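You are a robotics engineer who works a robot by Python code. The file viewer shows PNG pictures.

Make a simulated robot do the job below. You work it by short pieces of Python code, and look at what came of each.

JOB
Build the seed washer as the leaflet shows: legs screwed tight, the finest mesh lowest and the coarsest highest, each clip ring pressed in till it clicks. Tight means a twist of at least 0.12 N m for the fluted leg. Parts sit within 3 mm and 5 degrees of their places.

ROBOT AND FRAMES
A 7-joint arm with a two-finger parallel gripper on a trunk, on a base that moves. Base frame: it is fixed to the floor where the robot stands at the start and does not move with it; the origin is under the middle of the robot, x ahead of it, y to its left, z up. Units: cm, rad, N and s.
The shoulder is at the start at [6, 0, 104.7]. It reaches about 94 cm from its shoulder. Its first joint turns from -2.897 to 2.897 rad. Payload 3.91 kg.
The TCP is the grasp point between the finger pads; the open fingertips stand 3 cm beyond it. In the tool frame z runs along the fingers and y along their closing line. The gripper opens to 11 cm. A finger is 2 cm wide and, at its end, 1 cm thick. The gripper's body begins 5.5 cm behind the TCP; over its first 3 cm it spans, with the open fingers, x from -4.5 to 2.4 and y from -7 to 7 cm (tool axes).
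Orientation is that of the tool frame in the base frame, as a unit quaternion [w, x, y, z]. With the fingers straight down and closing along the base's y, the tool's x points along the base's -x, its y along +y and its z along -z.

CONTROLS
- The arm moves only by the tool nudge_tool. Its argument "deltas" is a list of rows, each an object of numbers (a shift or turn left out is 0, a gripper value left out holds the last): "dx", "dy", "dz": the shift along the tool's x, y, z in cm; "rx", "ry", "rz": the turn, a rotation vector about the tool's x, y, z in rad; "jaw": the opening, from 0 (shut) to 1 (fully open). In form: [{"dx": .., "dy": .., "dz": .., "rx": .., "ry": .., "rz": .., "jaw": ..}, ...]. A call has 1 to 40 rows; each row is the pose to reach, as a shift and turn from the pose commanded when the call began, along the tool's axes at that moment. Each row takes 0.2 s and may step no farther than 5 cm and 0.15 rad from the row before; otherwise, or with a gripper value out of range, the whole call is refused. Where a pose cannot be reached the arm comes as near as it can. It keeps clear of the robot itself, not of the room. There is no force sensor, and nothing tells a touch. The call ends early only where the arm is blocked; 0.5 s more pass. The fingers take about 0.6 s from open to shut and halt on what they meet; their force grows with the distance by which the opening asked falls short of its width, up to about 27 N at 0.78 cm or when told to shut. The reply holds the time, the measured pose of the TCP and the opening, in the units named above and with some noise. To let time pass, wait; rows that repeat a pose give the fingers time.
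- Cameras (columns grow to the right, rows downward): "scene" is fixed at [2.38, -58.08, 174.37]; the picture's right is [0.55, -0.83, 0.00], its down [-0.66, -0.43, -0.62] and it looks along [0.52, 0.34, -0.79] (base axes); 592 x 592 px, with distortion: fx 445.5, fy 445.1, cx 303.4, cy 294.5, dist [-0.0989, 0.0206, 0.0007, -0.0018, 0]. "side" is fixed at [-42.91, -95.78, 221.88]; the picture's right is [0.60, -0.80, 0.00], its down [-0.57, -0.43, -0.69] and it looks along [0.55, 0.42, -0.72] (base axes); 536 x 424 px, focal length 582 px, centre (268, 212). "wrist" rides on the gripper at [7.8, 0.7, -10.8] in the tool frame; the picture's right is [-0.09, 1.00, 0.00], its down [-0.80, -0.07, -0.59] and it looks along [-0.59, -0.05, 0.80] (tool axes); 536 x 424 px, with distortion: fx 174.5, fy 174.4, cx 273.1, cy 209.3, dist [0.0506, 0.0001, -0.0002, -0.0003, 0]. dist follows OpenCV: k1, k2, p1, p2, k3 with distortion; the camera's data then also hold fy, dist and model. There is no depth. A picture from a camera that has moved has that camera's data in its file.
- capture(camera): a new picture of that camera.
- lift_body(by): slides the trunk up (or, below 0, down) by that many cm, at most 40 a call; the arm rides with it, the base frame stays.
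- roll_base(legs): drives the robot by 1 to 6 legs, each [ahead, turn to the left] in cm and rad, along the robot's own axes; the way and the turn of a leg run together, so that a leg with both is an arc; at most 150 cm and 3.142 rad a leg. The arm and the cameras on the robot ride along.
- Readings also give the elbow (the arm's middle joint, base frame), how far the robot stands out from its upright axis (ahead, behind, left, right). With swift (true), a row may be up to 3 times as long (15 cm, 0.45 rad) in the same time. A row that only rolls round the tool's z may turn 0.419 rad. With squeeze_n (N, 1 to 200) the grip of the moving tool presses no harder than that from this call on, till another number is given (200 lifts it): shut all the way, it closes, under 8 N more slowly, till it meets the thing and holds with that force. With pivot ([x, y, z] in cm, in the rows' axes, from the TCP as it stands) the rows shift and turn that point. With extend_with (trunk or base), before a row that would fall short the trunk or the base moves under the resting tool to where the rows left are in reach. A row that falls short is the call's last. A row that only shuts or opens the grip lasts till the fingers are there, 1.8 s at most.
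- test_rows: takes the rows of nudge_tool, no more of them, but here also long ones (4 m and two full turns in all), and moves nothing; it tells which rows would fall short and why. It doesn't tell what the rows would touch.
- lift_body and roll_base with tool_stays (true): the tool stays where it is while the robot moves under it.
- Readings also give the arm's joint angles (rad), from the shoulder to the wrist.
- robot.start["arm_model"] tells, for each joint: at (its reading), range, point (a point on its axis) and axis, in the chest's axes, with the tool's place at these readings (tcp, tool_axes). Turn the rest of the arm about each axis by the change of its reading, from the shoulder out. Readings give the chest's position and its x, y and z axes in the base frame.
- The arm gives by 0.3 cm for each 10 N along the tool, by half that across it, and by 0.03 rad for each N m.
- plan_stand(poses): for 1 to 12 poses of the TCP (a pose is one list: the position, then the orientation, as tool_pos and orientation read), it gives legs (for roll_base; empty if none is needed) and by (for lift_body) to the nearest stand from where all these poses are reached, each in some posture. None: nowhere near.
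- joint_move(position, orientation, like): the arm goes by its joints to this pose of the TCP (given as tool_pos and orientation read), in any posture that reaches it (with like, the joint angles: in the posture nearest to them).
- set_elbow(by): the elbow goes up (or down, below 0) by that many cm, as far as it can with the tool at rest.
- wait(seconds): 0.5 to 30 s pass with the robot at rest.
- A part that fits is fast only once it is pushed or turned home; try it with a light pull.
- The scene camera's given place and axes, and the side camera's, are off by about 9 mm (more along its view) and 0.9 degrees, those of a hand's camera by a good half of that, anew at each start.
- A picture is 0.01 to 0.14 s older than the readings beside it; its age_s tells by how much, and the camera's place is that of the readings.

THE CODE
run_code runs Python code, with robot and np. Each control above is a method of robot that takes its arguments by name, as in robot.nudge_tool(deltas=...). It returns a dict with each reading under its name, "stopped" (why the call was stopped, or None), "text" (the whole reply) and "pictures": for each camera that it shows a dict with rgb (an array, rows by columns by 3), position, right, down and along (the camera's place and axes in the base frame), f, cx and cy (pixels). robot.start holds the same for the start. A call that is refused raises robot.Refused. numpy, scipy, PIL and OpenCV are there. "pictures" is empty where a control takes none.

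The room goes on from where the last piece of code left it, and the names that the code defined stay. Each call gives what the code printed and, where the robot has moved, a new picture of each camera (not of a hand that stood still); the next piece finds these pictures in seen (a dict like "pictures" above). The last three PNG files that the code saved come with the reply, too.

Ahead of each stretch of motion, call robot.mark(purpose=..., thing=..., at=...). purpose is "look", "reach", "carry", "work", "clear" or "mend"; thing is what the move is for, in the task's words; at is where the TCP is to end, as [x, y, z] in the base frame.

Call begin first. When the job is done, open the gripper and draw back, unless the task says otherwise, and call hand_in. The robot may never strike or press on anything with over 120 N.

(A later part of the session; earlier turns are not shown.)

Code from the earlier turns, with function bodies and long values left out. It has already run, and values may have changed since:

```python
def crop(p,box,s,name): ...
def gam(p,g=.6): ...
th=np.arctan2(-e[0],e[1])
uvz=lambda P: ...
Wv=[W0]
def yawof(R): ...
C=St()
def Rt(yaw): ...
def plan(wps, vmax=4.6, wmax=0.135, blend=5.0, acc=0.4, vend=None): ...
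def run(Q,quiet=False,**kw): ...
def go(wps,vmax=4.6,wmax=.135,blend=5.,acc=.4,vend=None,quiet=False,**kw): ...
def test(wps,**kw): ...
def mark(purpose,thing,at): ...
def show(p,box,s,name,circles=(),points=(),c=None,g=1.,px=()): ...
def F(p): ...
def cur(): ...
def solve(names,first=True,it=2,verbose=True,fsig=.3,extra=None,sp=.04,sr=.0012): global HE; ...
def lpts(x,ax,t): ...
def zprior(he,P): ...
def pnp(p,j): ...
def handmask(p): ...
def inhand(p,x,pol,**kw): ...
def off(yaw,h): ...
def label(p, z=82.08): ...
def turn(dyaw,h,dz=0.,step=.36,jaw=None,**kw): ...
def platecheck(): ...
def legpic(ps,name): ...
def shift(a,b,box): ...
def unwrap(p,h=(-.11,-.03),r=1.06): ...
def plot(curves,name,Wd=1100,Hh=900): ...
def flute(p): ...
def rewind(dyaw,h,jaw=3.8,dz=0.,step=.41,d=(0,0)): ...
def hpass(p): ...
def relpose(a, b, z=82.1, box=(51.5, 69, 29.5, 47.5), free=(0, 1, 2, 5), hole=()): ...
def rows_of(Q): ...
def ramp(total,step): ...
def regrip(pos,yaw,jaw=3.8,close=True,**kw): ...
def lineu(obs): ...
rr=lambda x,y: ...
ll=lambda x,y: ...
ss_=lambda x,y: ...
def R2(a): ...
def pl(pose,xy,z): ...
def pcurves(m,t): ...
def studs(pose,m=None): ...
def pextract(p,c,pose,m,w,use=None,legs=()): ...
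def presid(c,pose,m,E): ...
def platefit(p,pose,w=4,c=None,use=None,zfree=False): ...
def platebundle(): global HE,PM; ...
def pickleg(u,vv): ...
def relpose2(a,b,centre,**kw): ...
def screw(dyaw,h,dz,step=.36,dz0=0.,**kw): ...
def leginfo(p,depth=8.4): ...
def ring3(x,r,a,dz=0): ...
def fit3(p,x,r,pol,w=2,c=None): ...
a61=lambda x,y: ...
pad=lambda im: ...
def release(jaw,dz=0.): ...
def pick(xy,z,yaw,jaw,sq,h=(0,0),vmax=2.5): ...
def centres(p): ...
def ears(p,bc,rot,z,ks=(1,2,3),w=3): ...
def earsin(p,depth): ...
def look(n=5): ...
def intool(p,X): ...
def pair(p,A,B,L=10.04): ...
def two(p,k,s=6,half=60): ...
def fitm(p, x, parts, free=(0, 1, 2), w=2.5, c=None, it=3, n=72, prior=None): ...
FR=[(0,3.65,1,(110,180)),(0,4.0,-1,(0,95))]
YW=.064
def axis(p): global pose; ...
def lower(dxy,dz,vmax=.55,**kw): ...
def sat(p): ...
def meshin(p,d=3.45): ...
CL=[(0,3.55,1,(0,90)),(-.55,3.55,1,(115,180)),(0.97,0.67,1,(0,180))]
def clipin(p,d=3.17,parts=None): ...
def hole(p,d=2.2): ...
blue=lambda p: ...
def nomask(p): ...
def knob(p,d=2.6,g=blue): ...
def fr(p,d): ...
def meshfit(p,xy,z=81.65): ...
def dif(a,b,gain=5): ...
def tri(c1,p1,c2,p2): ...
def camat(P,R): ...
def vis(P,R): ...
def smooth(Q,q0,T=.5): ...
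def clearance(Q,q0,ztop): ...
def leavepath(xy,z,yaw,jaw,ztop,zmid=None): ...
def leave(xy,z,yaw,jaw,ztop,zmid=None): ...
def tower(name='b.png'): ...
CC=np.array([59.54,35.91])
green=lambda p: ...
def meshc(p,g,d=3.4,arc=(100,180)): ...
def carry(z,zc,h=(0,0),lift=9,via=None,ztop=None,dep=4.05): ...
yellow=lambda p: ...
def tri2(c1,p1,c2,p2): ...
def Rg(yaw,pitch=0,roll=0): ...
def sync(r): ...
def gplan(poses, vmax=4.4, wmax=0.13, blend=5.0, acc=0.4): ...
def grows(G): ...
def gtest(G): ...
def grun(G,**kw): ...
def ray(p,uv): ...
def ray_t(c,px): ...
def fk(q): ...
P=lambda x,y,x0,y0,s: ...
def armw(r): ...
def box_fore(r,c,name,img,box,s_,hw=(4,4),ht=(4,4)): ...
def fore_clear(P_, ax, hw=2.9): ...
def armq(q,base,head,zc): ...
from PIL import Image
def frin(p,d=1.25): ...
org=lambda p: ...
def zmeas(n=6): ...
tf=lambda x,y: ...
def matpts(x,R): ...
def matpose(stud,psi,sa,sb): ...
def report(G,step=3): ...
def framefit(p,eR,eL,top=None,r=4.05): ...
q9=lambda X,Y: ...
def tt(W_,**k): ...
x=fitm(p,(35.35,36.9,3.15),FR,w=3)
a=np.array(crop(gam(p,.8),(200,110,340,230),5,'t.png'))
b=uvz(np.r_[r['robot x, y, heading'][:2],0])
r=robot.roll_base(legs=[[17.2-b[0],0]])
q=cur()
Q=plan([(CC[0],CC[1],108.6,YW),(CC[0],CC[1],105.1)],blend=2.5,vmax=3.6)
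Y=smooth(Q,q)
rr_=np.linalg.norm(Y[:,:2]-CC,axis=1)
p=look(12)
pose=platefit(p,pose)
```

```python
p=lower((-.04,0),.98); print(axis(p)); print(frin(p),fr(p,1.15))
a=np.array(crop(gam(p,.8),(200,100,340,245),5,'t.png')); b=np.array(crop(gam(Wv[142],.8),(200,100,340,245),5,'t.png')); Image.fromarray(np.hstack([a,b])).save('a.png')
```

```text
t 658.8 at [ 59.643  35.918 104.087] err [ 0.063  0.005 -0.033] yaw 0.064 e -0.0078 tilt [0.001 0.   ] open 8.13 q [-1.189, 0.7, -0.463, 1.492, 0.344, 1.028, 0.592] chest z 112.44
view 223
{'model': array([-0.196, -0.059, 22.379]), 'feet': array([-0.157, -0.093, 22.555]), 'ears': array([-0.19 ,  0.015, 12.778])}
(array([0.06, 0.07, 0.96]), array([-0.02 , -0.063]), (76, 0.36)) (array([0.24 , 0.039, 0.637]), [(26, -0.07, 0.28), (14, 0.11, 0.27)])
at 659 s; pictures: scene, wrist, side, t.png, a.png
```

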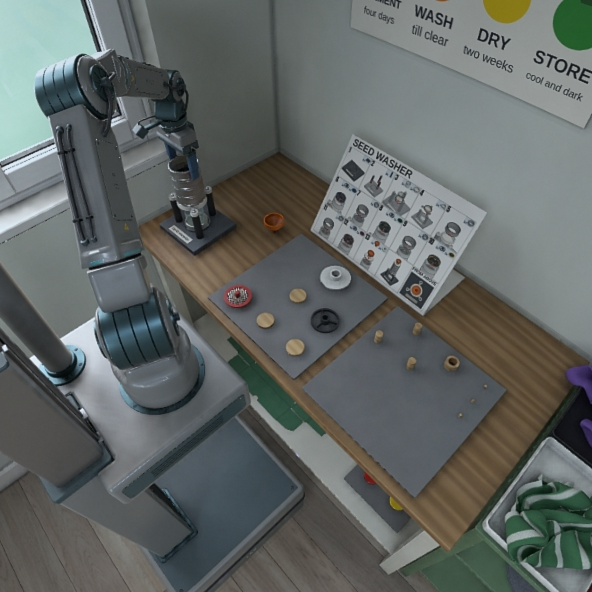

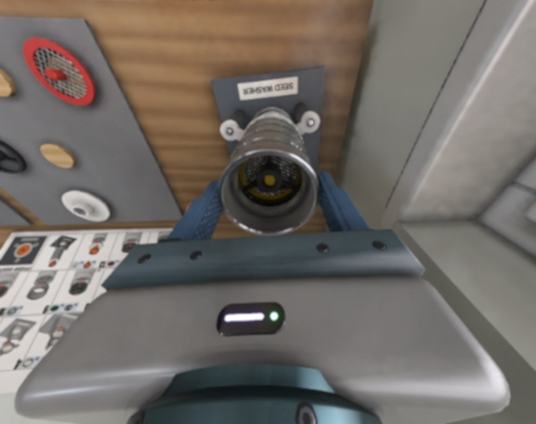

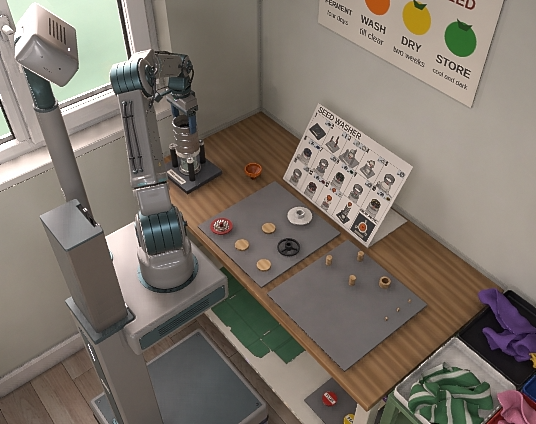

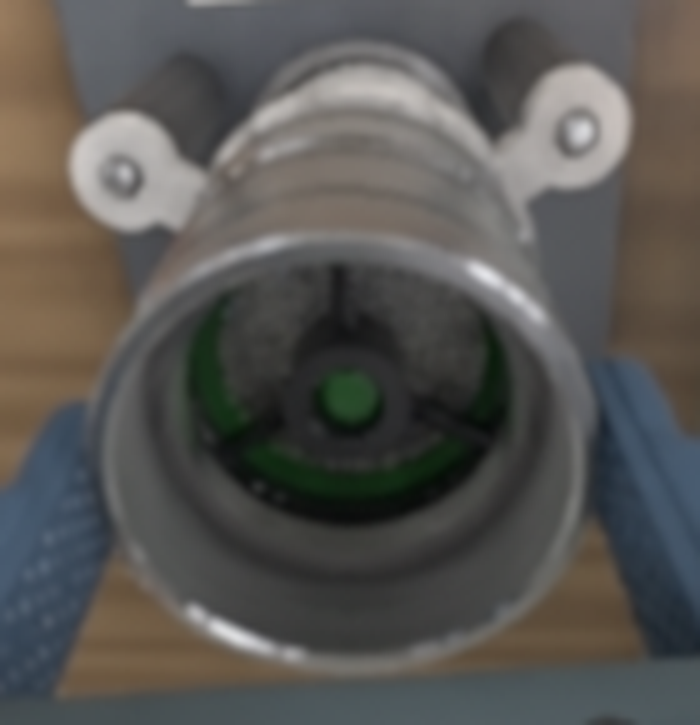

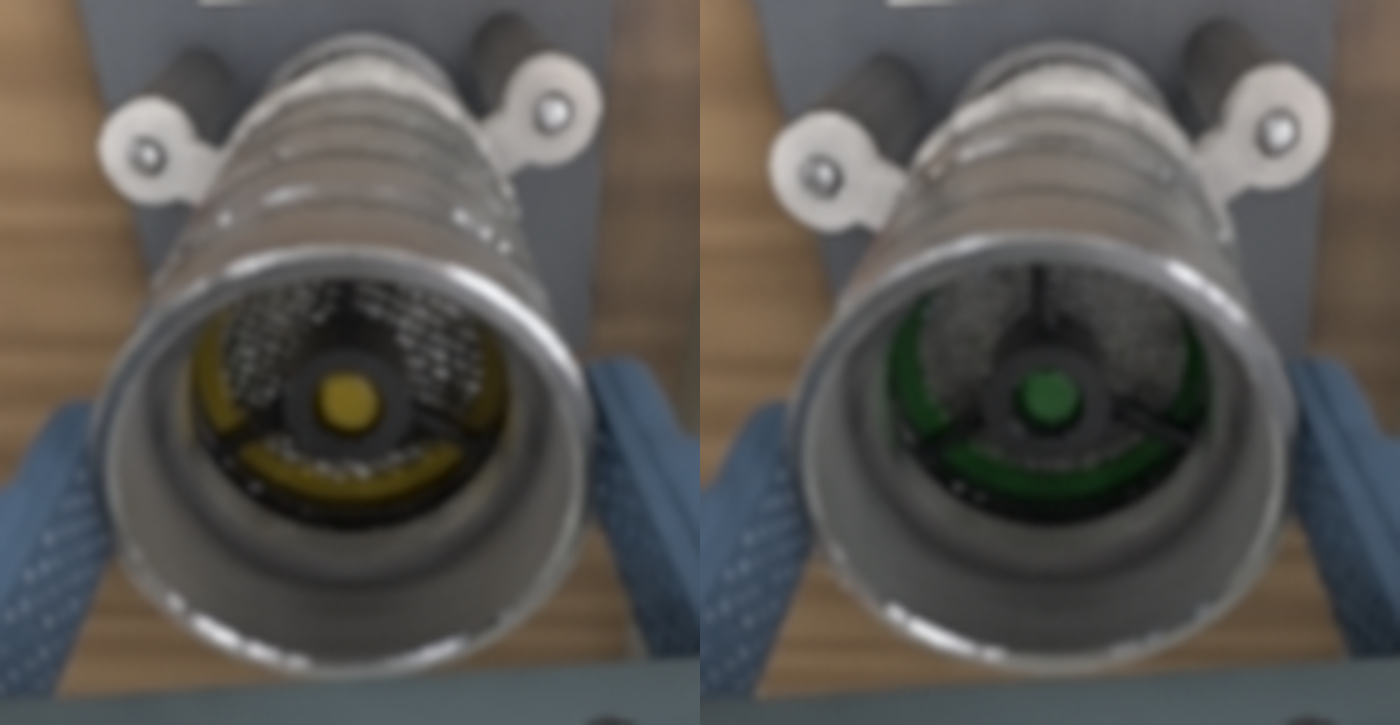

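```python
for i in range(143,158):
    p=Wv[i]; t=uvz(p['tp']); s=''
    if t[1]>30: s=str(axis(p).get('ears'))+' fr '+str(fr(p,t[2]-100.2)[0])
    print(i,t.round(2),round(yawof(p['tR'])-th,3),p['jaw'],s)
pose=platefit(Wv[223],pose)
mark('clear','sieve frame',(*CC,112.9)); release(9.5)
mark('reach','red mesh',(51.8,6.2,85.05))
p=leave((51.85,6.25),88.3,YW,3,102.9)
show(p,(150,40,400,260),4,'b.png')
```

```text
143 [ 59.89  35.95 101.24] 0.062 9.5 [-0.011  0.055  9.998] fr [0.009 0.032 1.046]
144 [64.73 -2.92 88.29] 0.001 2.99 
145 [64.77 -3.19 85.12] -0.0 1.04 
146 [ 59.98  35.93 104.71] 0.059 1.04 [-0.047  0.09  13.406] fr [0.126 0.01  4.096]
147 [ 59.86  36.03 103.28] 0.059 1.04 [ 0.014  0.028 12.049] fr [ 0.415 -0.1    2.645]
148 [ 59.85  36.14 101.5 ] 0.06 1.04 [ 0.039 -0.045 10.256] fr [ 0.195 -0.085  1.081]
149 [ 59.84  36.14 101.47] 0.06 2.57 [ 0.031 -0.05  10.23 ] fr [ 0.202 -0.088  1.014]
150 [ 61.6  -41.57  87.43] 0.002 4.15 
151 [ 61.57 -41.88  84.67] 0.001 2.17 
152 [ 59.82  35.7  104.52] 0.064 2.13 [ 0.007  0.185 13.312] fr [ 0.139 -0.041  4.779]
153 [ 59.76  35.97 103.42] 0.065 2.13 [-0.179  0.004 12.108] fr [-0.006 -0.024  2.862]
154 [ 59.84  35.79 102.25] 0.066 2.13 [-0.076 -0.011 10.978] fr [-0.052  0.024  1.896]
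155 [ 59.67  36.07 102.74] 0.063 2.13 [-0.155 -0.028 11.325] fr [ 0.215 -0.045  1.828]
156 [ 59.62  35.88 102.27] 0.065 2.13 [-0.073  0.031 10.986] fr [-0.044  0.017  1.884]
157 [ 59.63  35.89 102.26] 0.065 3.25 [-0.062  0.04  10.976] fr [-0.039  0.019  1.904]
tip clearance 2.32
t 662.4 at [51.578  6.518 88.192] err [-0.272  0.268 -0.108] yaw 0.064 e -0.0080 tilt [-0.002 -0.   ] open 3.05 q [-0.66, 0.571, -0.183, 2.44, 0.618, 0.173, -0.155] chest z 112.49
view 224
at 662 s; pictures: scene, wrist, side, b.png
```

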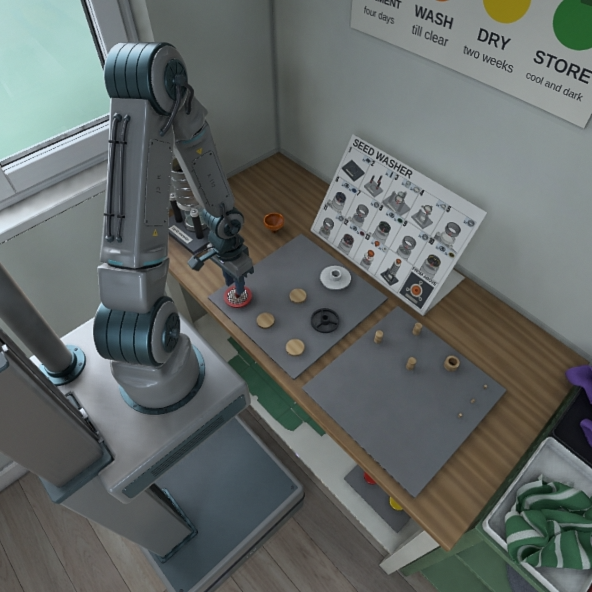

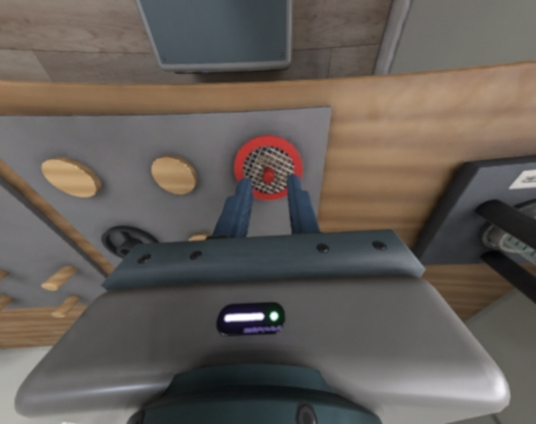

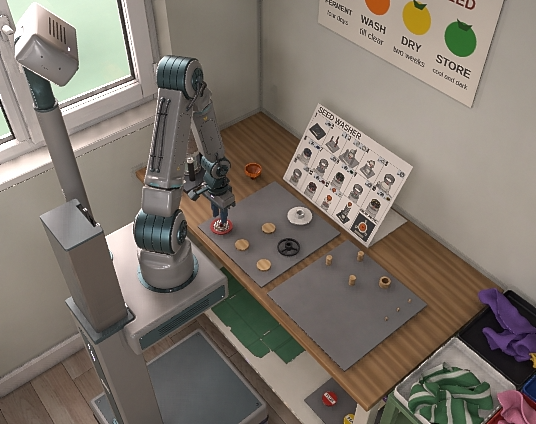

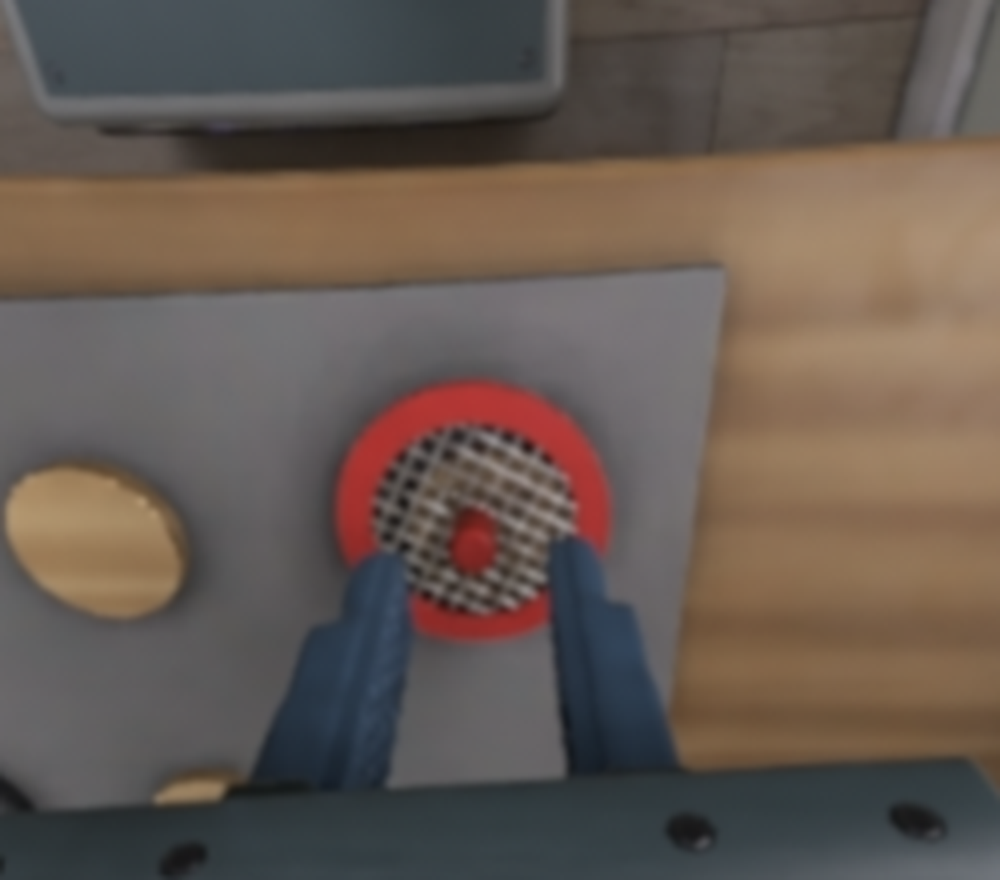

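```python
red=lambda p:F(p)[...,0]-.5*(F(p)[...,1]+F(p)[...,2])
p=Wv[224]; a=meshfit(p,(51.85,6.25)); a144=meshfit(Wv[144],(64.8,-3.2))
print('ref in hand',meshin(Wv[145]),meshc(Wv[145],yellow),meshc(Wv[146],yellow))
assert abs(a[2]-81.65)<.35
C.err=np.array([-.2,.2,-.08])
p=pick(a[:2],a[2]+(uvz(Wv[145]['tp'])[2]-a144[2]),YW,2.8,20); print(C.r['opening'],meshin(p),meshc(p,red)); show(p,(150,40,400,260),4,'b.png')
```

```text
inner [51.865  6.313 81.571  2.69 ] (58, 0.1) [-0.291 -0.222  6.62 ] outer [51.835  6.298 81.604  3.6  ] (54, 0.14)
inner [64.695 -3.182 81.671  2.69 ] (57, 0.09) [ 0.031 -0.273  6.618] outer [64.659 -3.18  81.766  3.6  ] (55, 0.13)
ref in hand (array([ 0.029, -0.017,  3.444,  2.69 ]), (49, 0.12)) (array([ 0.061, -0.012,  3.332,  2.69 ]), (32, 0.06)) (array([ 0.062, -0.008,  3.332,  2.69 ]), (32, 0.12))
t 664.9 at [51.674  6.364 84.986] err [-0.391  0.251 -0.114] yaw 0.064 e -0.0086 tilt [ 0.001 -0.001] open 1.08 q [-0.555, 0.667, -0.07, 2.419, 0.641, 0.073, -0.19] chest z 112.48
view 225
1.08 (array([-0.079, -0.017,  3.42 ,  2.69 ]), (49, 0.12)) (array([-0.088, -0.017,  3.443,  2.69 ]), (32, 0.09))
at 665 s; pictures: scene, wrist, side, b.png
```

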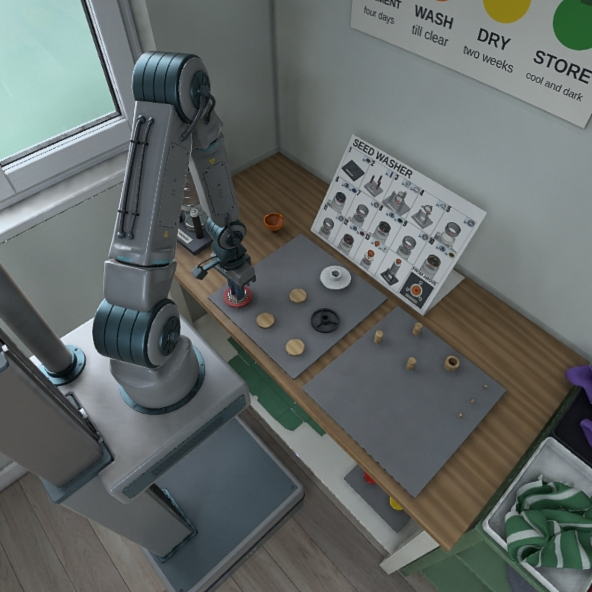

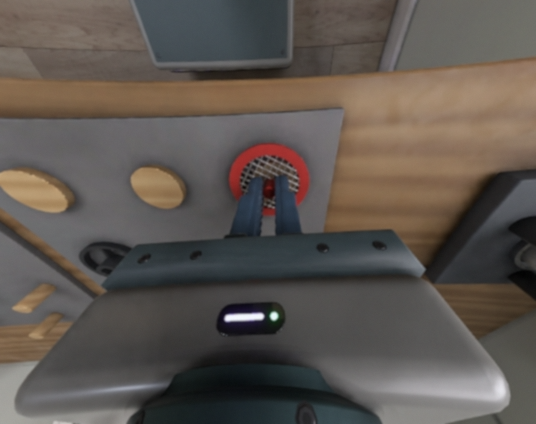

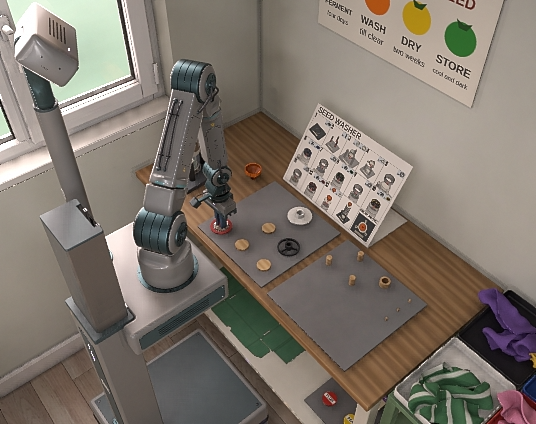

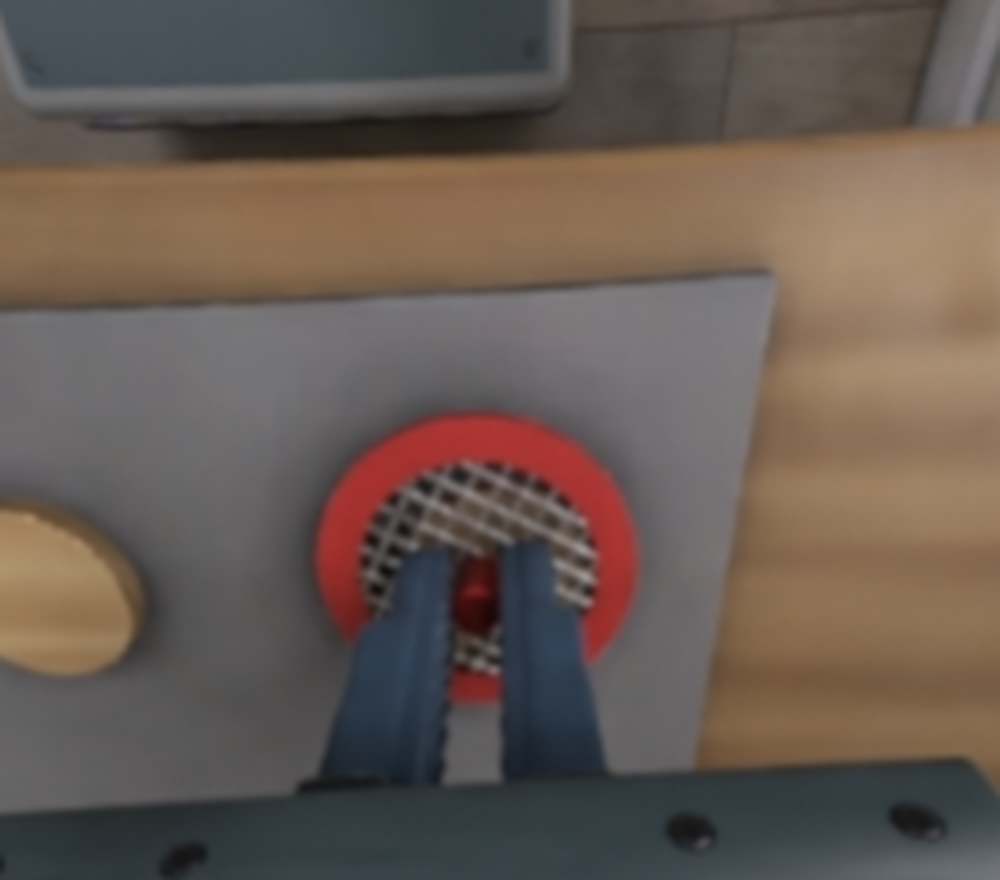

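```python
mark('carry','red mesh',(*CC,104.3))
t=np.r_[CC,0]-off(YW,(-.08,-.02))
test([(None,None,92),(t[0],t[1]-13,111,YW),(t[0],t[1],111),(t[0],t[1],107.4)])
p=carry(107.4,111,h=(-.08,-.02),lift=7,ztop=102.9,dep=3.8)
print(axis(p)); print(meshin(p),meshc(p,red),fr(p,4.5)); show(p,(150,40,400,260),4,'b.png'); pose=platefit(p,pose)
```

```text
13 every row is in reach
carry clearance 1.63
t 668.0 at [ 59.499  35.907 107.522] err [ 0.04  -0.017  0.122] yaw 0.064 e -0.0072 tilt [ 0.    -0.002] open 1.08 q [-1.234, 0.672, -0.539, 1.457, 0.365, 1.115, 0.578] chest z 112.42
view 226
{'model': array([-0.347,  0.026, 25.828]), 'feet': array([-0.336, -0.008, 26.197]), 'ears': array([-0.322,  0.089, 16.254])}
(array([-0.079, -0.016,  3.415,  2.69 ]), (49, 0.12)) (array([-0.075, -0.017,  3.394,  2.69 ]), (32, 0.11)) (array([0.142, 0.015, 4.019]), [(25, -0.08, 0.3), (9, 0.05, 0.34)])
at 668 s; pictures: scene, wrist, side, b.png
```

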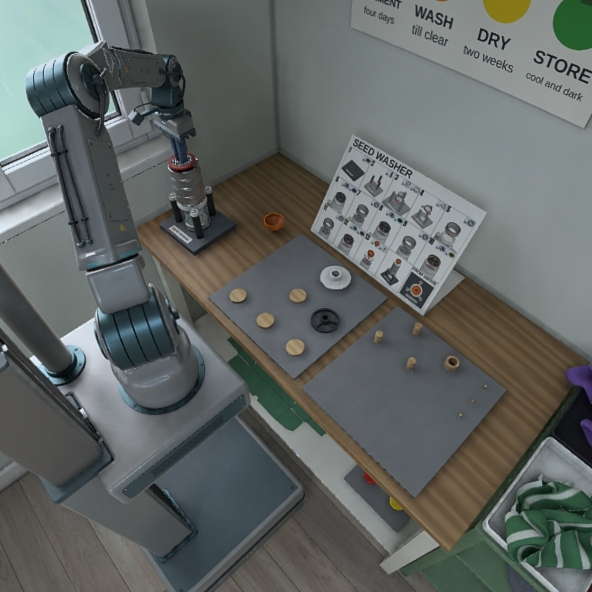

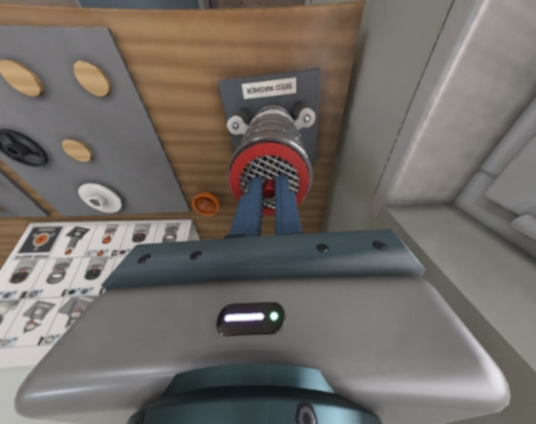

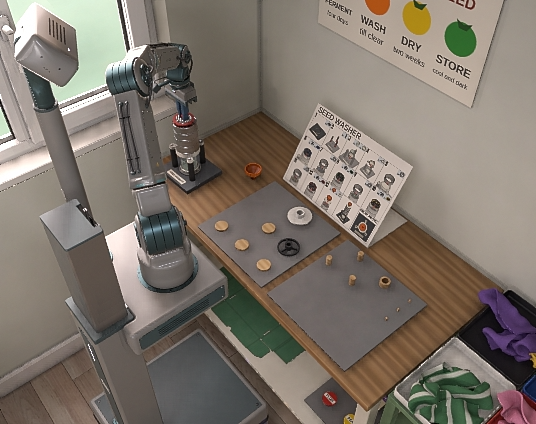

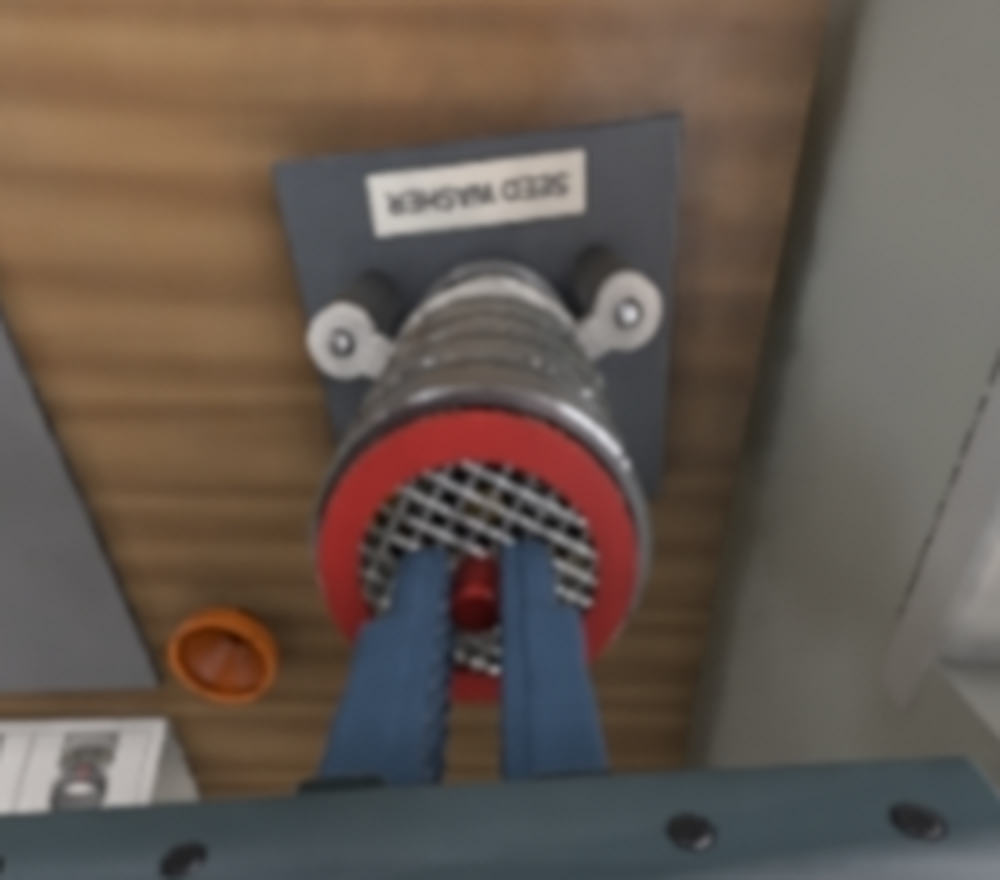

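```python
p=lower((-.2,.08),.55); print(axis(p)); print(meshin(p),fr(p,4.0)); show(p,(150,40,400,260),4,'b.png')
for i in (146,147,148): print(i,axis(Wv[i]))
pose=platefit(p,pose)
```

```text
t 669.2 at [ 59.826  35.967 106.906] err [ 0.173 -0.05   0.056] yaw 0.064 e -0.0071 tilt [-0.001 -0.002] open 1.08 q [-1.229, 0.684, -0.534, 1.454, 0.368, 1.105, 0.576] chest z 112.42
view 227
{'model': array([-0.11 , -0.058, 25.213]), 'feet': array([-0.083, -0.095, 25.434]), 'ears': array([-0.106,  0.017, 15.677])}
(array([-0.081, -0.016,  3.418,  2.69 ]), (49, 0.12)) (array([ 0.153, -0.058,  3.483]), [(18, -0.11, 0.39), (18, 0.02, 0.17)])
146 {'model': array([-0.041,  0.045, 23.018]), 'feet': array([-0.003,  0.028, 23.115]), 'ears': array([-0.047,  0.09 , 13.406])}
147 {'model': array([ 0.006, -0.031, 21.581]), 'feet': array([ 0.04 , -0.026, 21.821]), 'ears': array([ 0.014,  0.028, 12.049])}
148 {'model': array([ 0.043, -0.101, 19.791]), 'feet': array([ 0.053, -0.107, 20.069]), 'ears': array([ 0.039, -0.045, 10.256])}
at 669 s; pictures: scene, wrist, side, b.png
```

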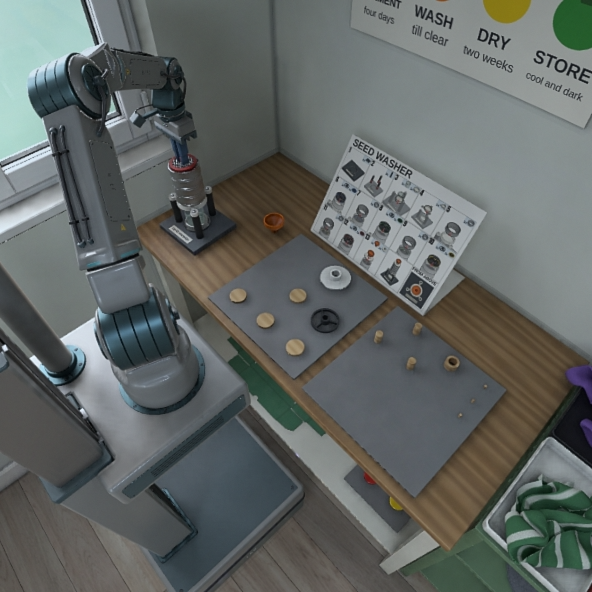

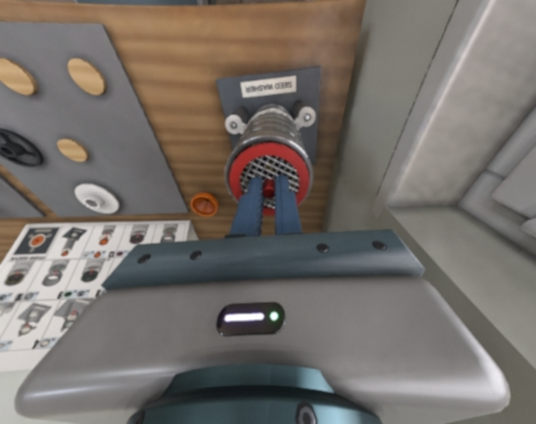

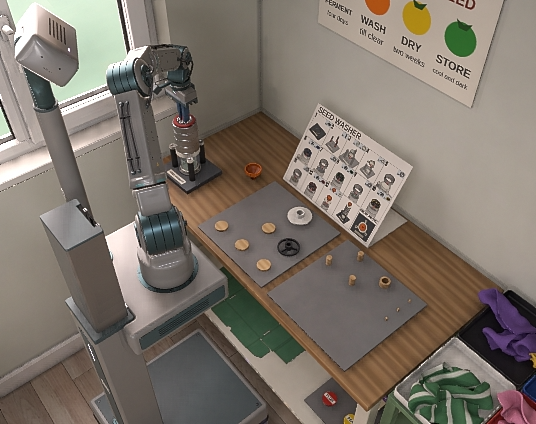

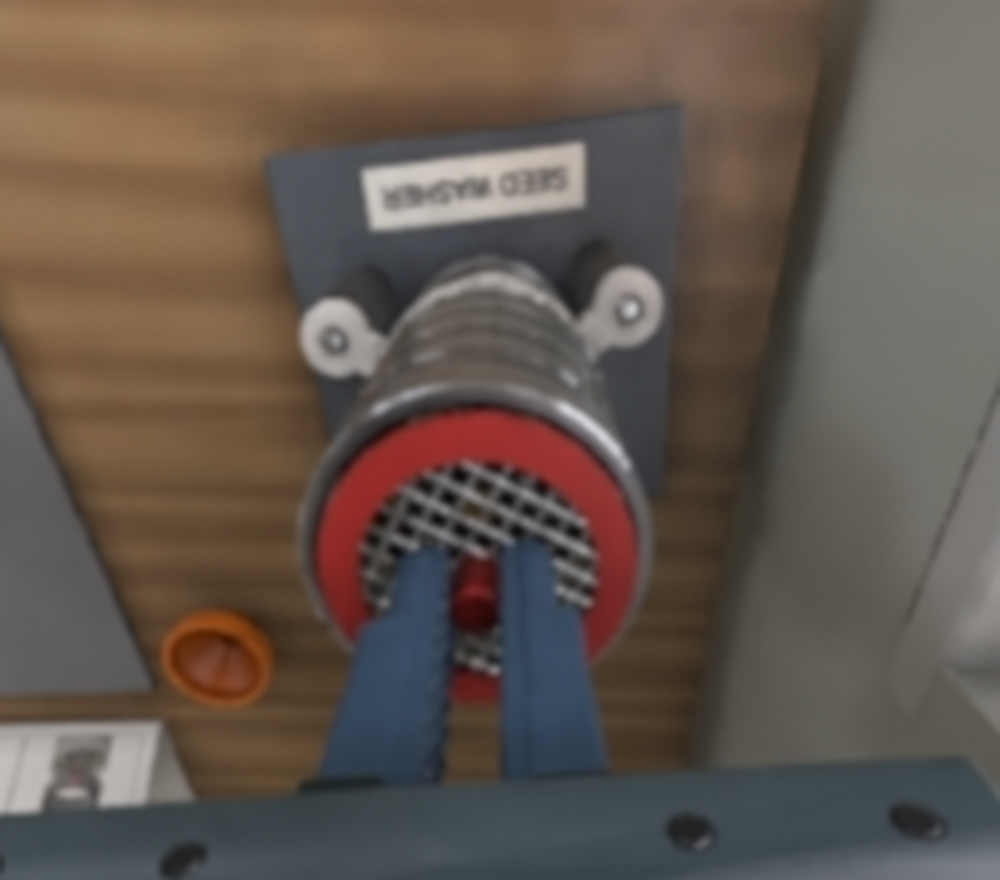

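```python
p=lower((0,0),.95); e=axis(p)['ears']; print(e,meshin(p)); pose=platefit(p,pose)
assert C.err[2]<.3 and e[2]<14.95
p=lower((0,0),e[2]-13.06); print(axis(p)); print(meshin(p),fr(p,1.2)); pose=platefit(p,pose)
a=np.array(crop(gam(p,.8),(200,100,340,245),5,'t.png')); b=np.array(crop(gam(Wv[148],.8),(200,100,340,245),5,'t.png')); Image.fromarray(np.hstack([a,b])).save('a.png')
```

```text
t 670.4 at [ 59.7    35.966 106.009] err [ 0.046 -0.051  0.109] yaw 0.064 e -0.0081 tilt [-0.002 -0.003] open 1.08 q [-1.225, 0.695, -0.527, 1.466, 0.374, 1.084, 0.572] chest z 112.42
view 228
[-0.112  0.039 14.594] (array([-0.086, -0.018,  3.435,  2.69 ]), (49, 0.14))
t 671.5 at [ 59.65   36.079 104.422] err [-0.004  0.062  0.056] yaw 0.064 e -0.0066 tilt [-0.001 -0.003] open 1.08 q [-1.22, 0.712, -0.517, 1.48, 0.382, 1.051, 0.567] chest z 112.42
view 229
{'model': array([-0.171, -0.103, 22.725]), 'feet': array([-0.164, -0.13 , 22.989]), 'ears': array([-0.159, -0.043, 13.081])}
(array([-0.082, -0.016,  3.466,  2.69 ]), (48, 0.17)) (array([ 0.009, -0.098,  1.163]), [(28, 0.06, 0.36), (17, -0.04, 0.11)])
at 672 s; pictures: scene, wrist, side, t.png, a.png
```

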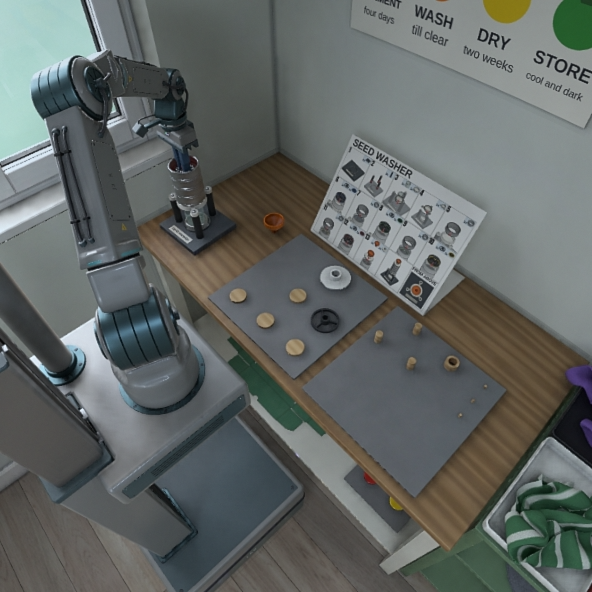

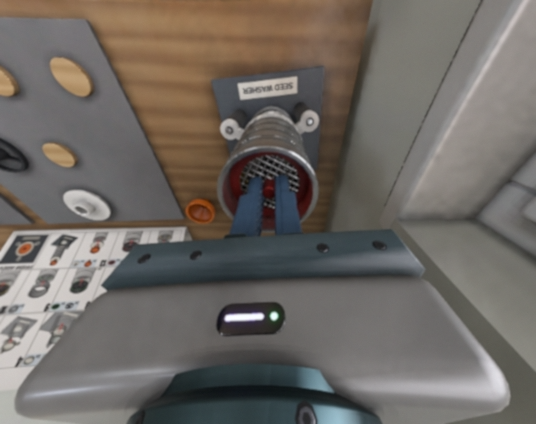

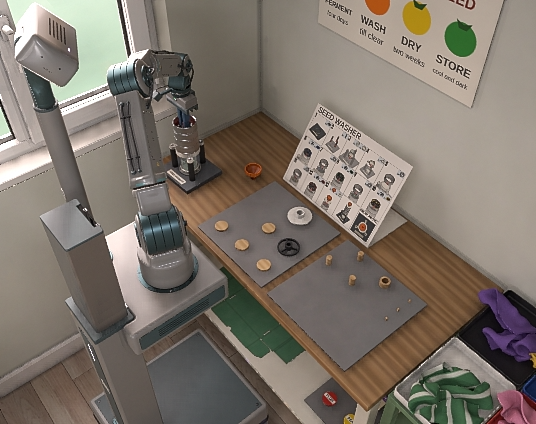

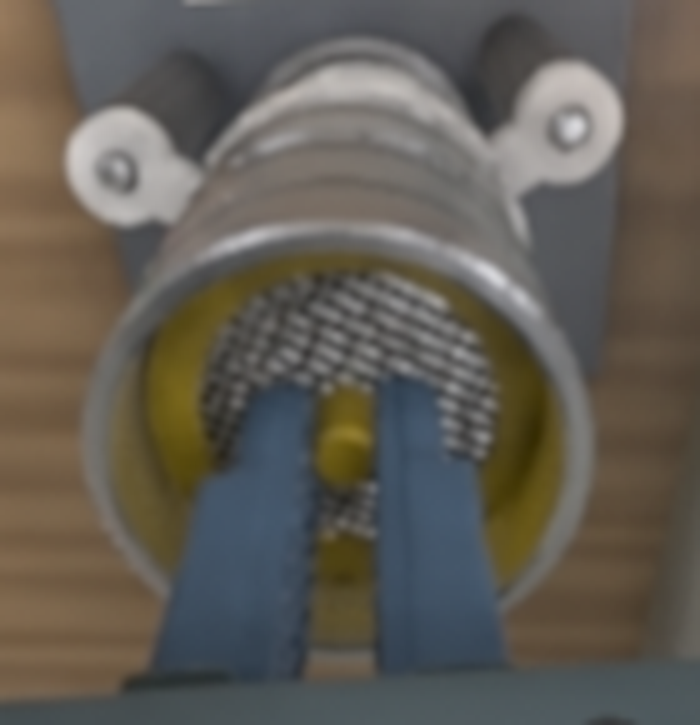

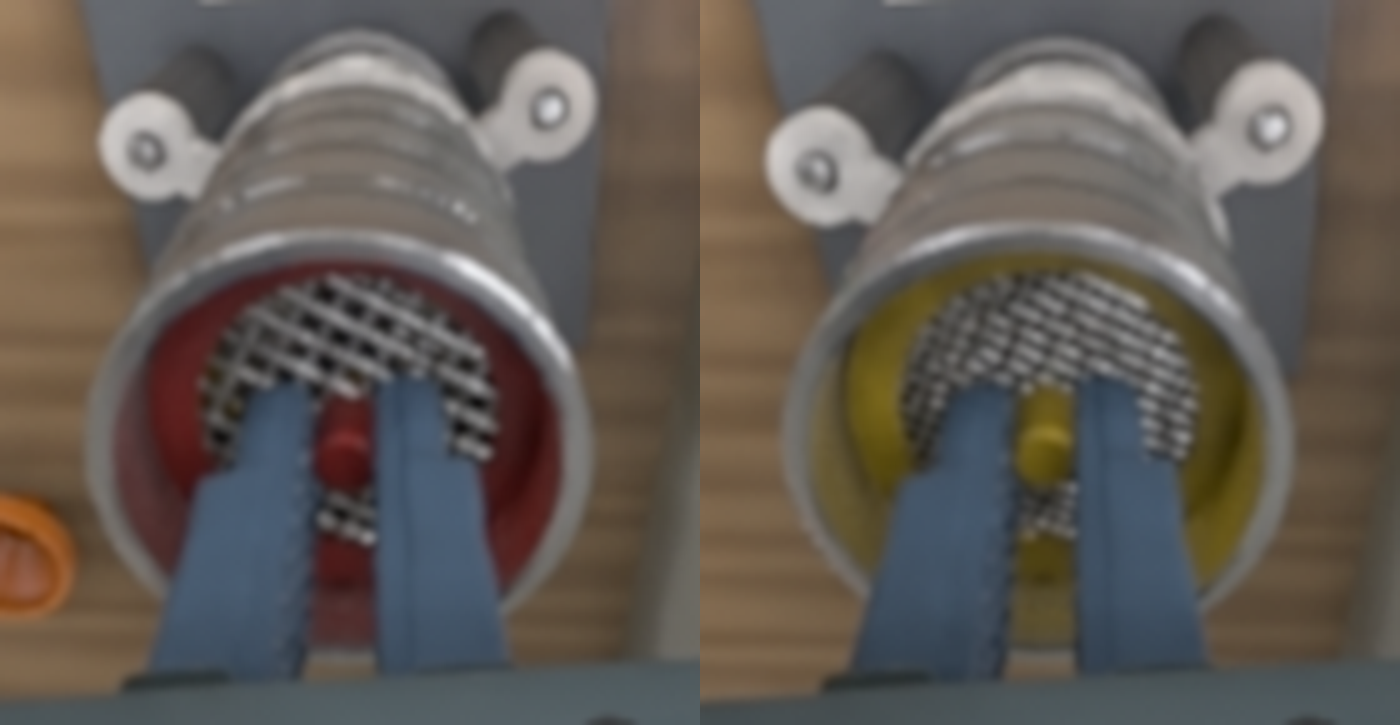

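```python
mark('clear','red mesh',(*CC,112.9)); release(2.6)
mark('reach','clip ring',(63.15,-14.2,84.6))
p=leave((63.3,-14.3),87.7,0,4.2,102.9)
x=fitm(p,(63.15,-14.2,81.45),CL,w=3); print(x,fitm.q,intool(p,x))
assert abs(x[2]-81.45)<.3 and np.linalg.norm(x[:2]-[63.15,-14.2])<.6
p=pick(x[:2]-[.05,0],x[2]+3.2,0,3.8,200); print(C.r['opening'],clipin(p),hole(p)); show(p,(150,40,400,260),4,'b.png')
for i in (151,152,153,154): print(i,clipin(Wv[i])[0],hole(Wv[i])[0])
```

```text
tip clearance 2.73
t 676.1 at [ 63.007 -14.367  87.947] err [-0.293 -0.067  0.247] yaw 0.000 e -0.0074 tilt [-0.     0.003] open 4.17 q [-0.166, 0.682, -0.363, 2.192, 0.67, 0.377, -0.742] chest z 112.39
view 230
[ 63.171 -14.221  81.596] [(19, 0.06, 0.1), (26, -0.08, 0.14), (72, 0.11, 0.13)] [-0.163  0.128  6.351]
t 677.7 at [ 62.994 -14.128  84.607] err [-0.419  0.026  0.058] yaw 0.000 e -0.0071 tilt [-0.     0.003] open 2.28 q [-0.105, 0.756, -0.279, 2.176, 0.714, 0.298, -0.78] chest z 112.5
view 231
2.28 (array([-0.142, -0.014,  3.161]), [(13, 0.09, 0.09), (26, -0.1, 0.12), (72, 0.1, 0.14)]) (array([-0.163, -0.012,  2.2  ,  0.69 ]), (72, 0.27))
151 [-0.06   0.001  3.14 ] [-0.091 -0.005  2.2    0.69 ]
152 [-0.167 -0.015  3.286] [-0.065  0.019  2.2    0.69 ]
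153 [0.148 0.001 2.749] [-0.092  0.009  2.2    0.69 ]
154 [-0.128  0.015  3.224] [-0.064  0.036  2.2    0.69 ]
at 678 s; pictures: scene, wrist, side, b.png
```

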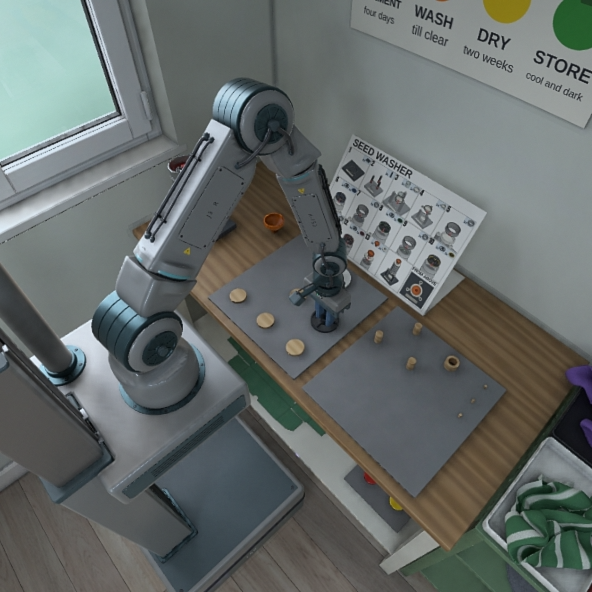

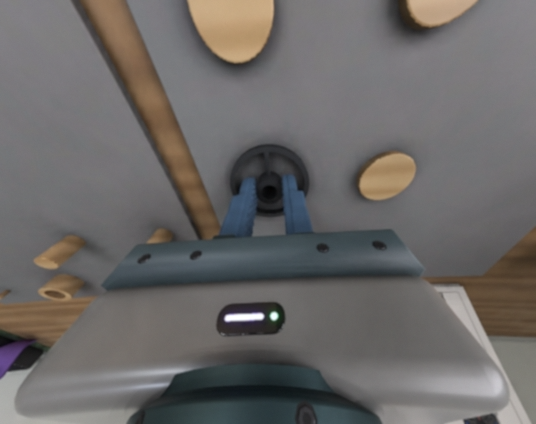

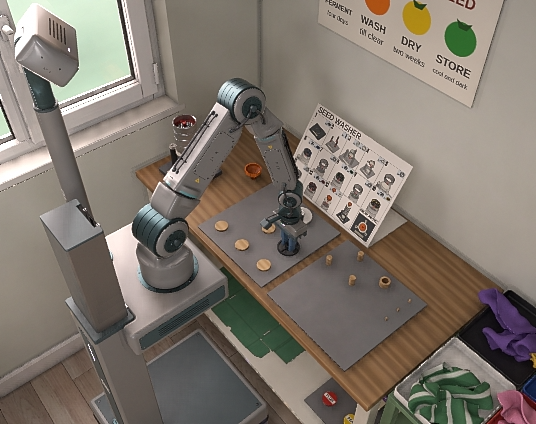

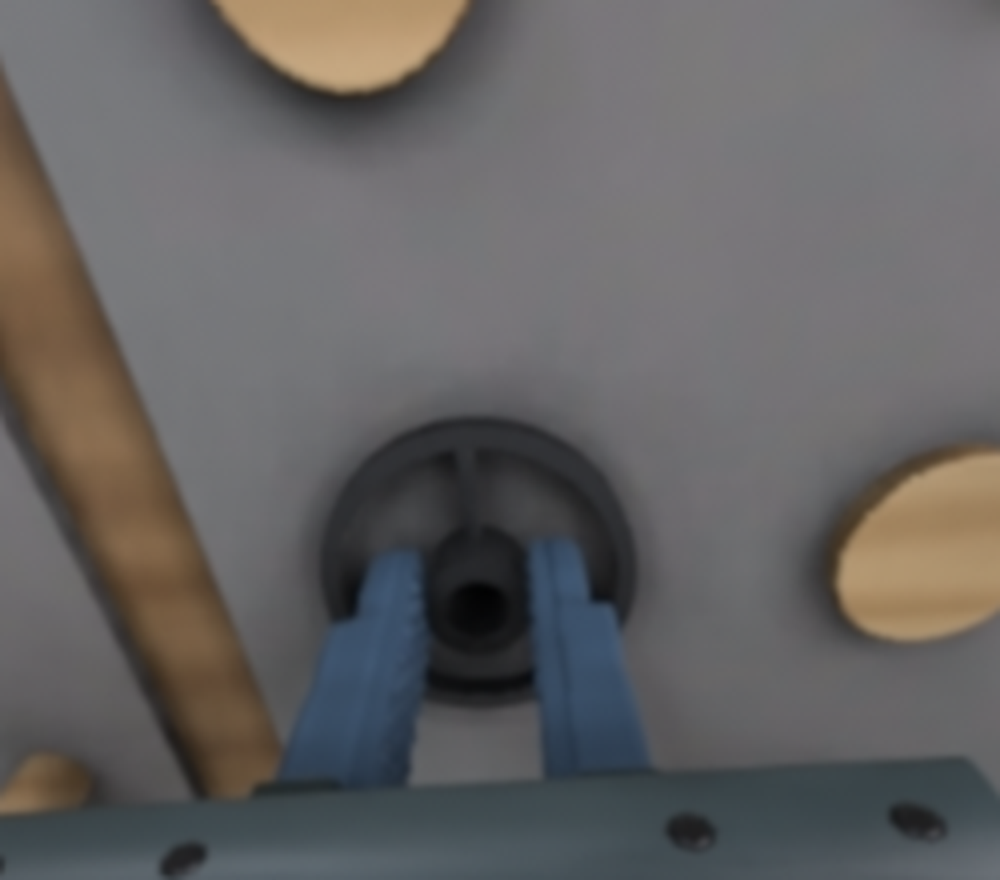

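```python
CC=np.array([59.74,36.02])
mark('carry','clip ring',(*CC,106.2))
p=carry(107.25,111,h=(-.14,-.01),lift=9,ztop=102.9,dep=3.8)
print(axis(p)); print(hole(p),fr(p,4.4)); show(p,(150,40,400,260),4,'b.png'); pose=platefit(p,pose)
```

```text
carry clearance 1.55
t 681.4 at [ 59.708  35.891 107.243] err [ 0.108 -0.13  -0.007] yaw 0.064 e -0.0112 tilt [0.001 0.003] open 2.28 q [-1.227, 0.674, -0.529, 1.457, 0.367, 1.105, 0.581] chest z 112.53
view 232
{'model': array([-0.226, -0.197, 25.54 ]), 'feet': array([-0.214, -0.201, 25.803]), 'ears': array([-0.219, -0.064, 16.   ])}
(array([-0.147, -0.025,  2.2  ,  0.69 ]), (62, 0.25)) (array([ 0.286, -0.031,  3.612]), [(27, 0.03, 0.15), (8, 0.21, 0.38)])
at 681 s; pictures: scene, wrist, side, b.png
```

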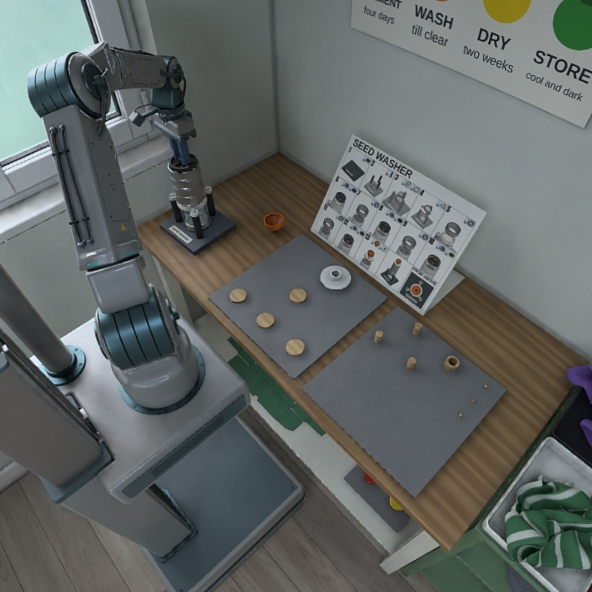

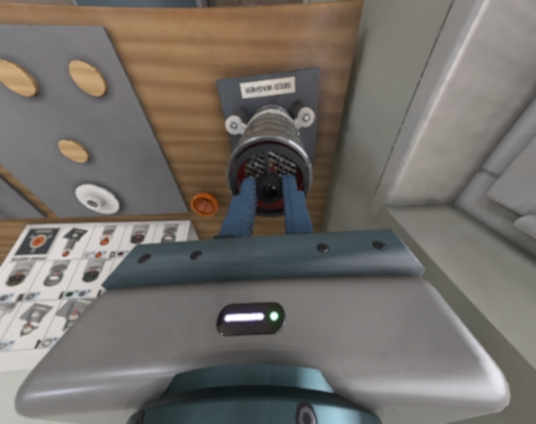

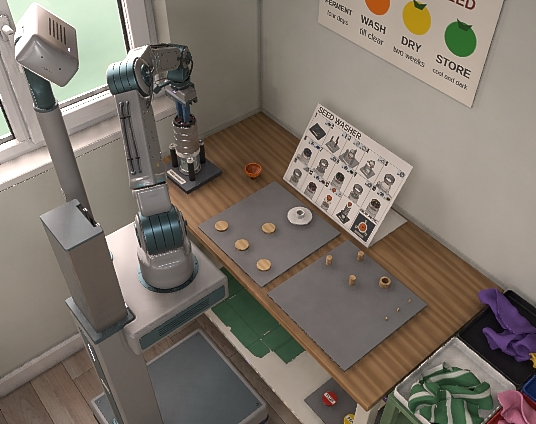

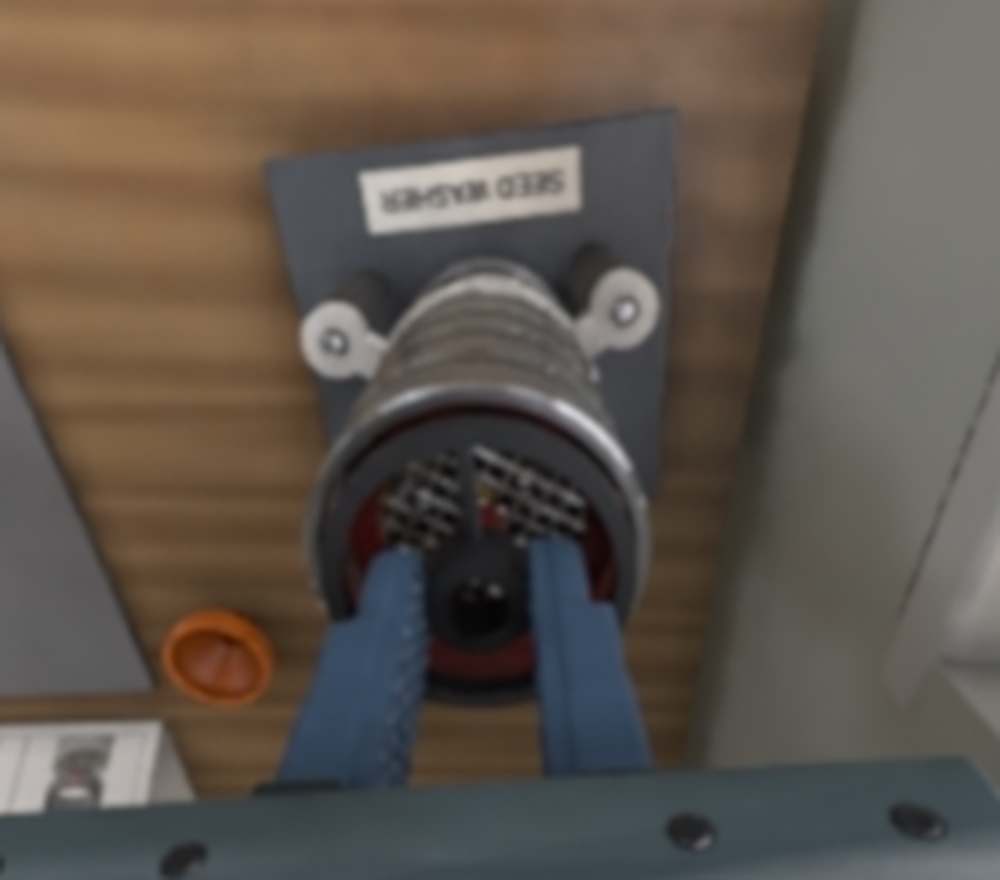

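```python
p=lower((-.04,-.04),1.1); e=axis(p)['ears']; print(e,hole(p)); pose=platefit(p,pose)
assert C.err[2]<.3 and e[2]<15.1
mark('work','clip ring',(*CC,105.05))
p=lower((0,0),e[2]-13.8+1.0); print(axis(p)); print(hole(p),fr(p,1.9)); pose=platefit(p,pose)
a=np.array(crop(gam(p,.8),(200,100,340,245),5,'t.png')); b=np.array(crop(gam(Wv[154],.8),(200,100,340,245),5,'t.png')); Image.fromarray(np.hstack([a,b])).save('a.png')
```

```text
t 682.6 at [ 59.653  36.018 106.125] err [ 0.011  0.034 -0.025] yaw 0.064 e -0.0093 tilt [-0.001  0.002] open 2.28 q [-1.241, 0.693, -0.55, 1.468, 0.391, 1.089, 0.564] chest z 112.53
view 233
[-0.2   -0.114 14.945] (array([-0.153, -0.005,  2.2  ,  0.69 ]), (66, 0.21))
t 683.7 at [ 59.643  35.872 104.993] err [ 0.001 -0.111  0.988] yaw 0.064 e -0.0110 tilt [0.003 0.006] open 2.28 q [-1.234, 0.712, -0.539, 1.475, 0.396, 1.061, 0.56] chest z 112.72
view 234
{'model': array([-0.088, -0.225, 23.272]), 'feet': array([-0.079, -0.224, 23.572]), 'ears': array([-0.115, -0.099, 13.726])}
(array([-0.131,  0.011,  2.201,  0.69 ]), (50, 0.13)) (array([-0.095,  0.002,  1.811]), [(28, 0.01, 0.14), (15, -0.0, 0.23)])
at 684 s; pictures: scene, wrist, side, t.png, a.png
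```

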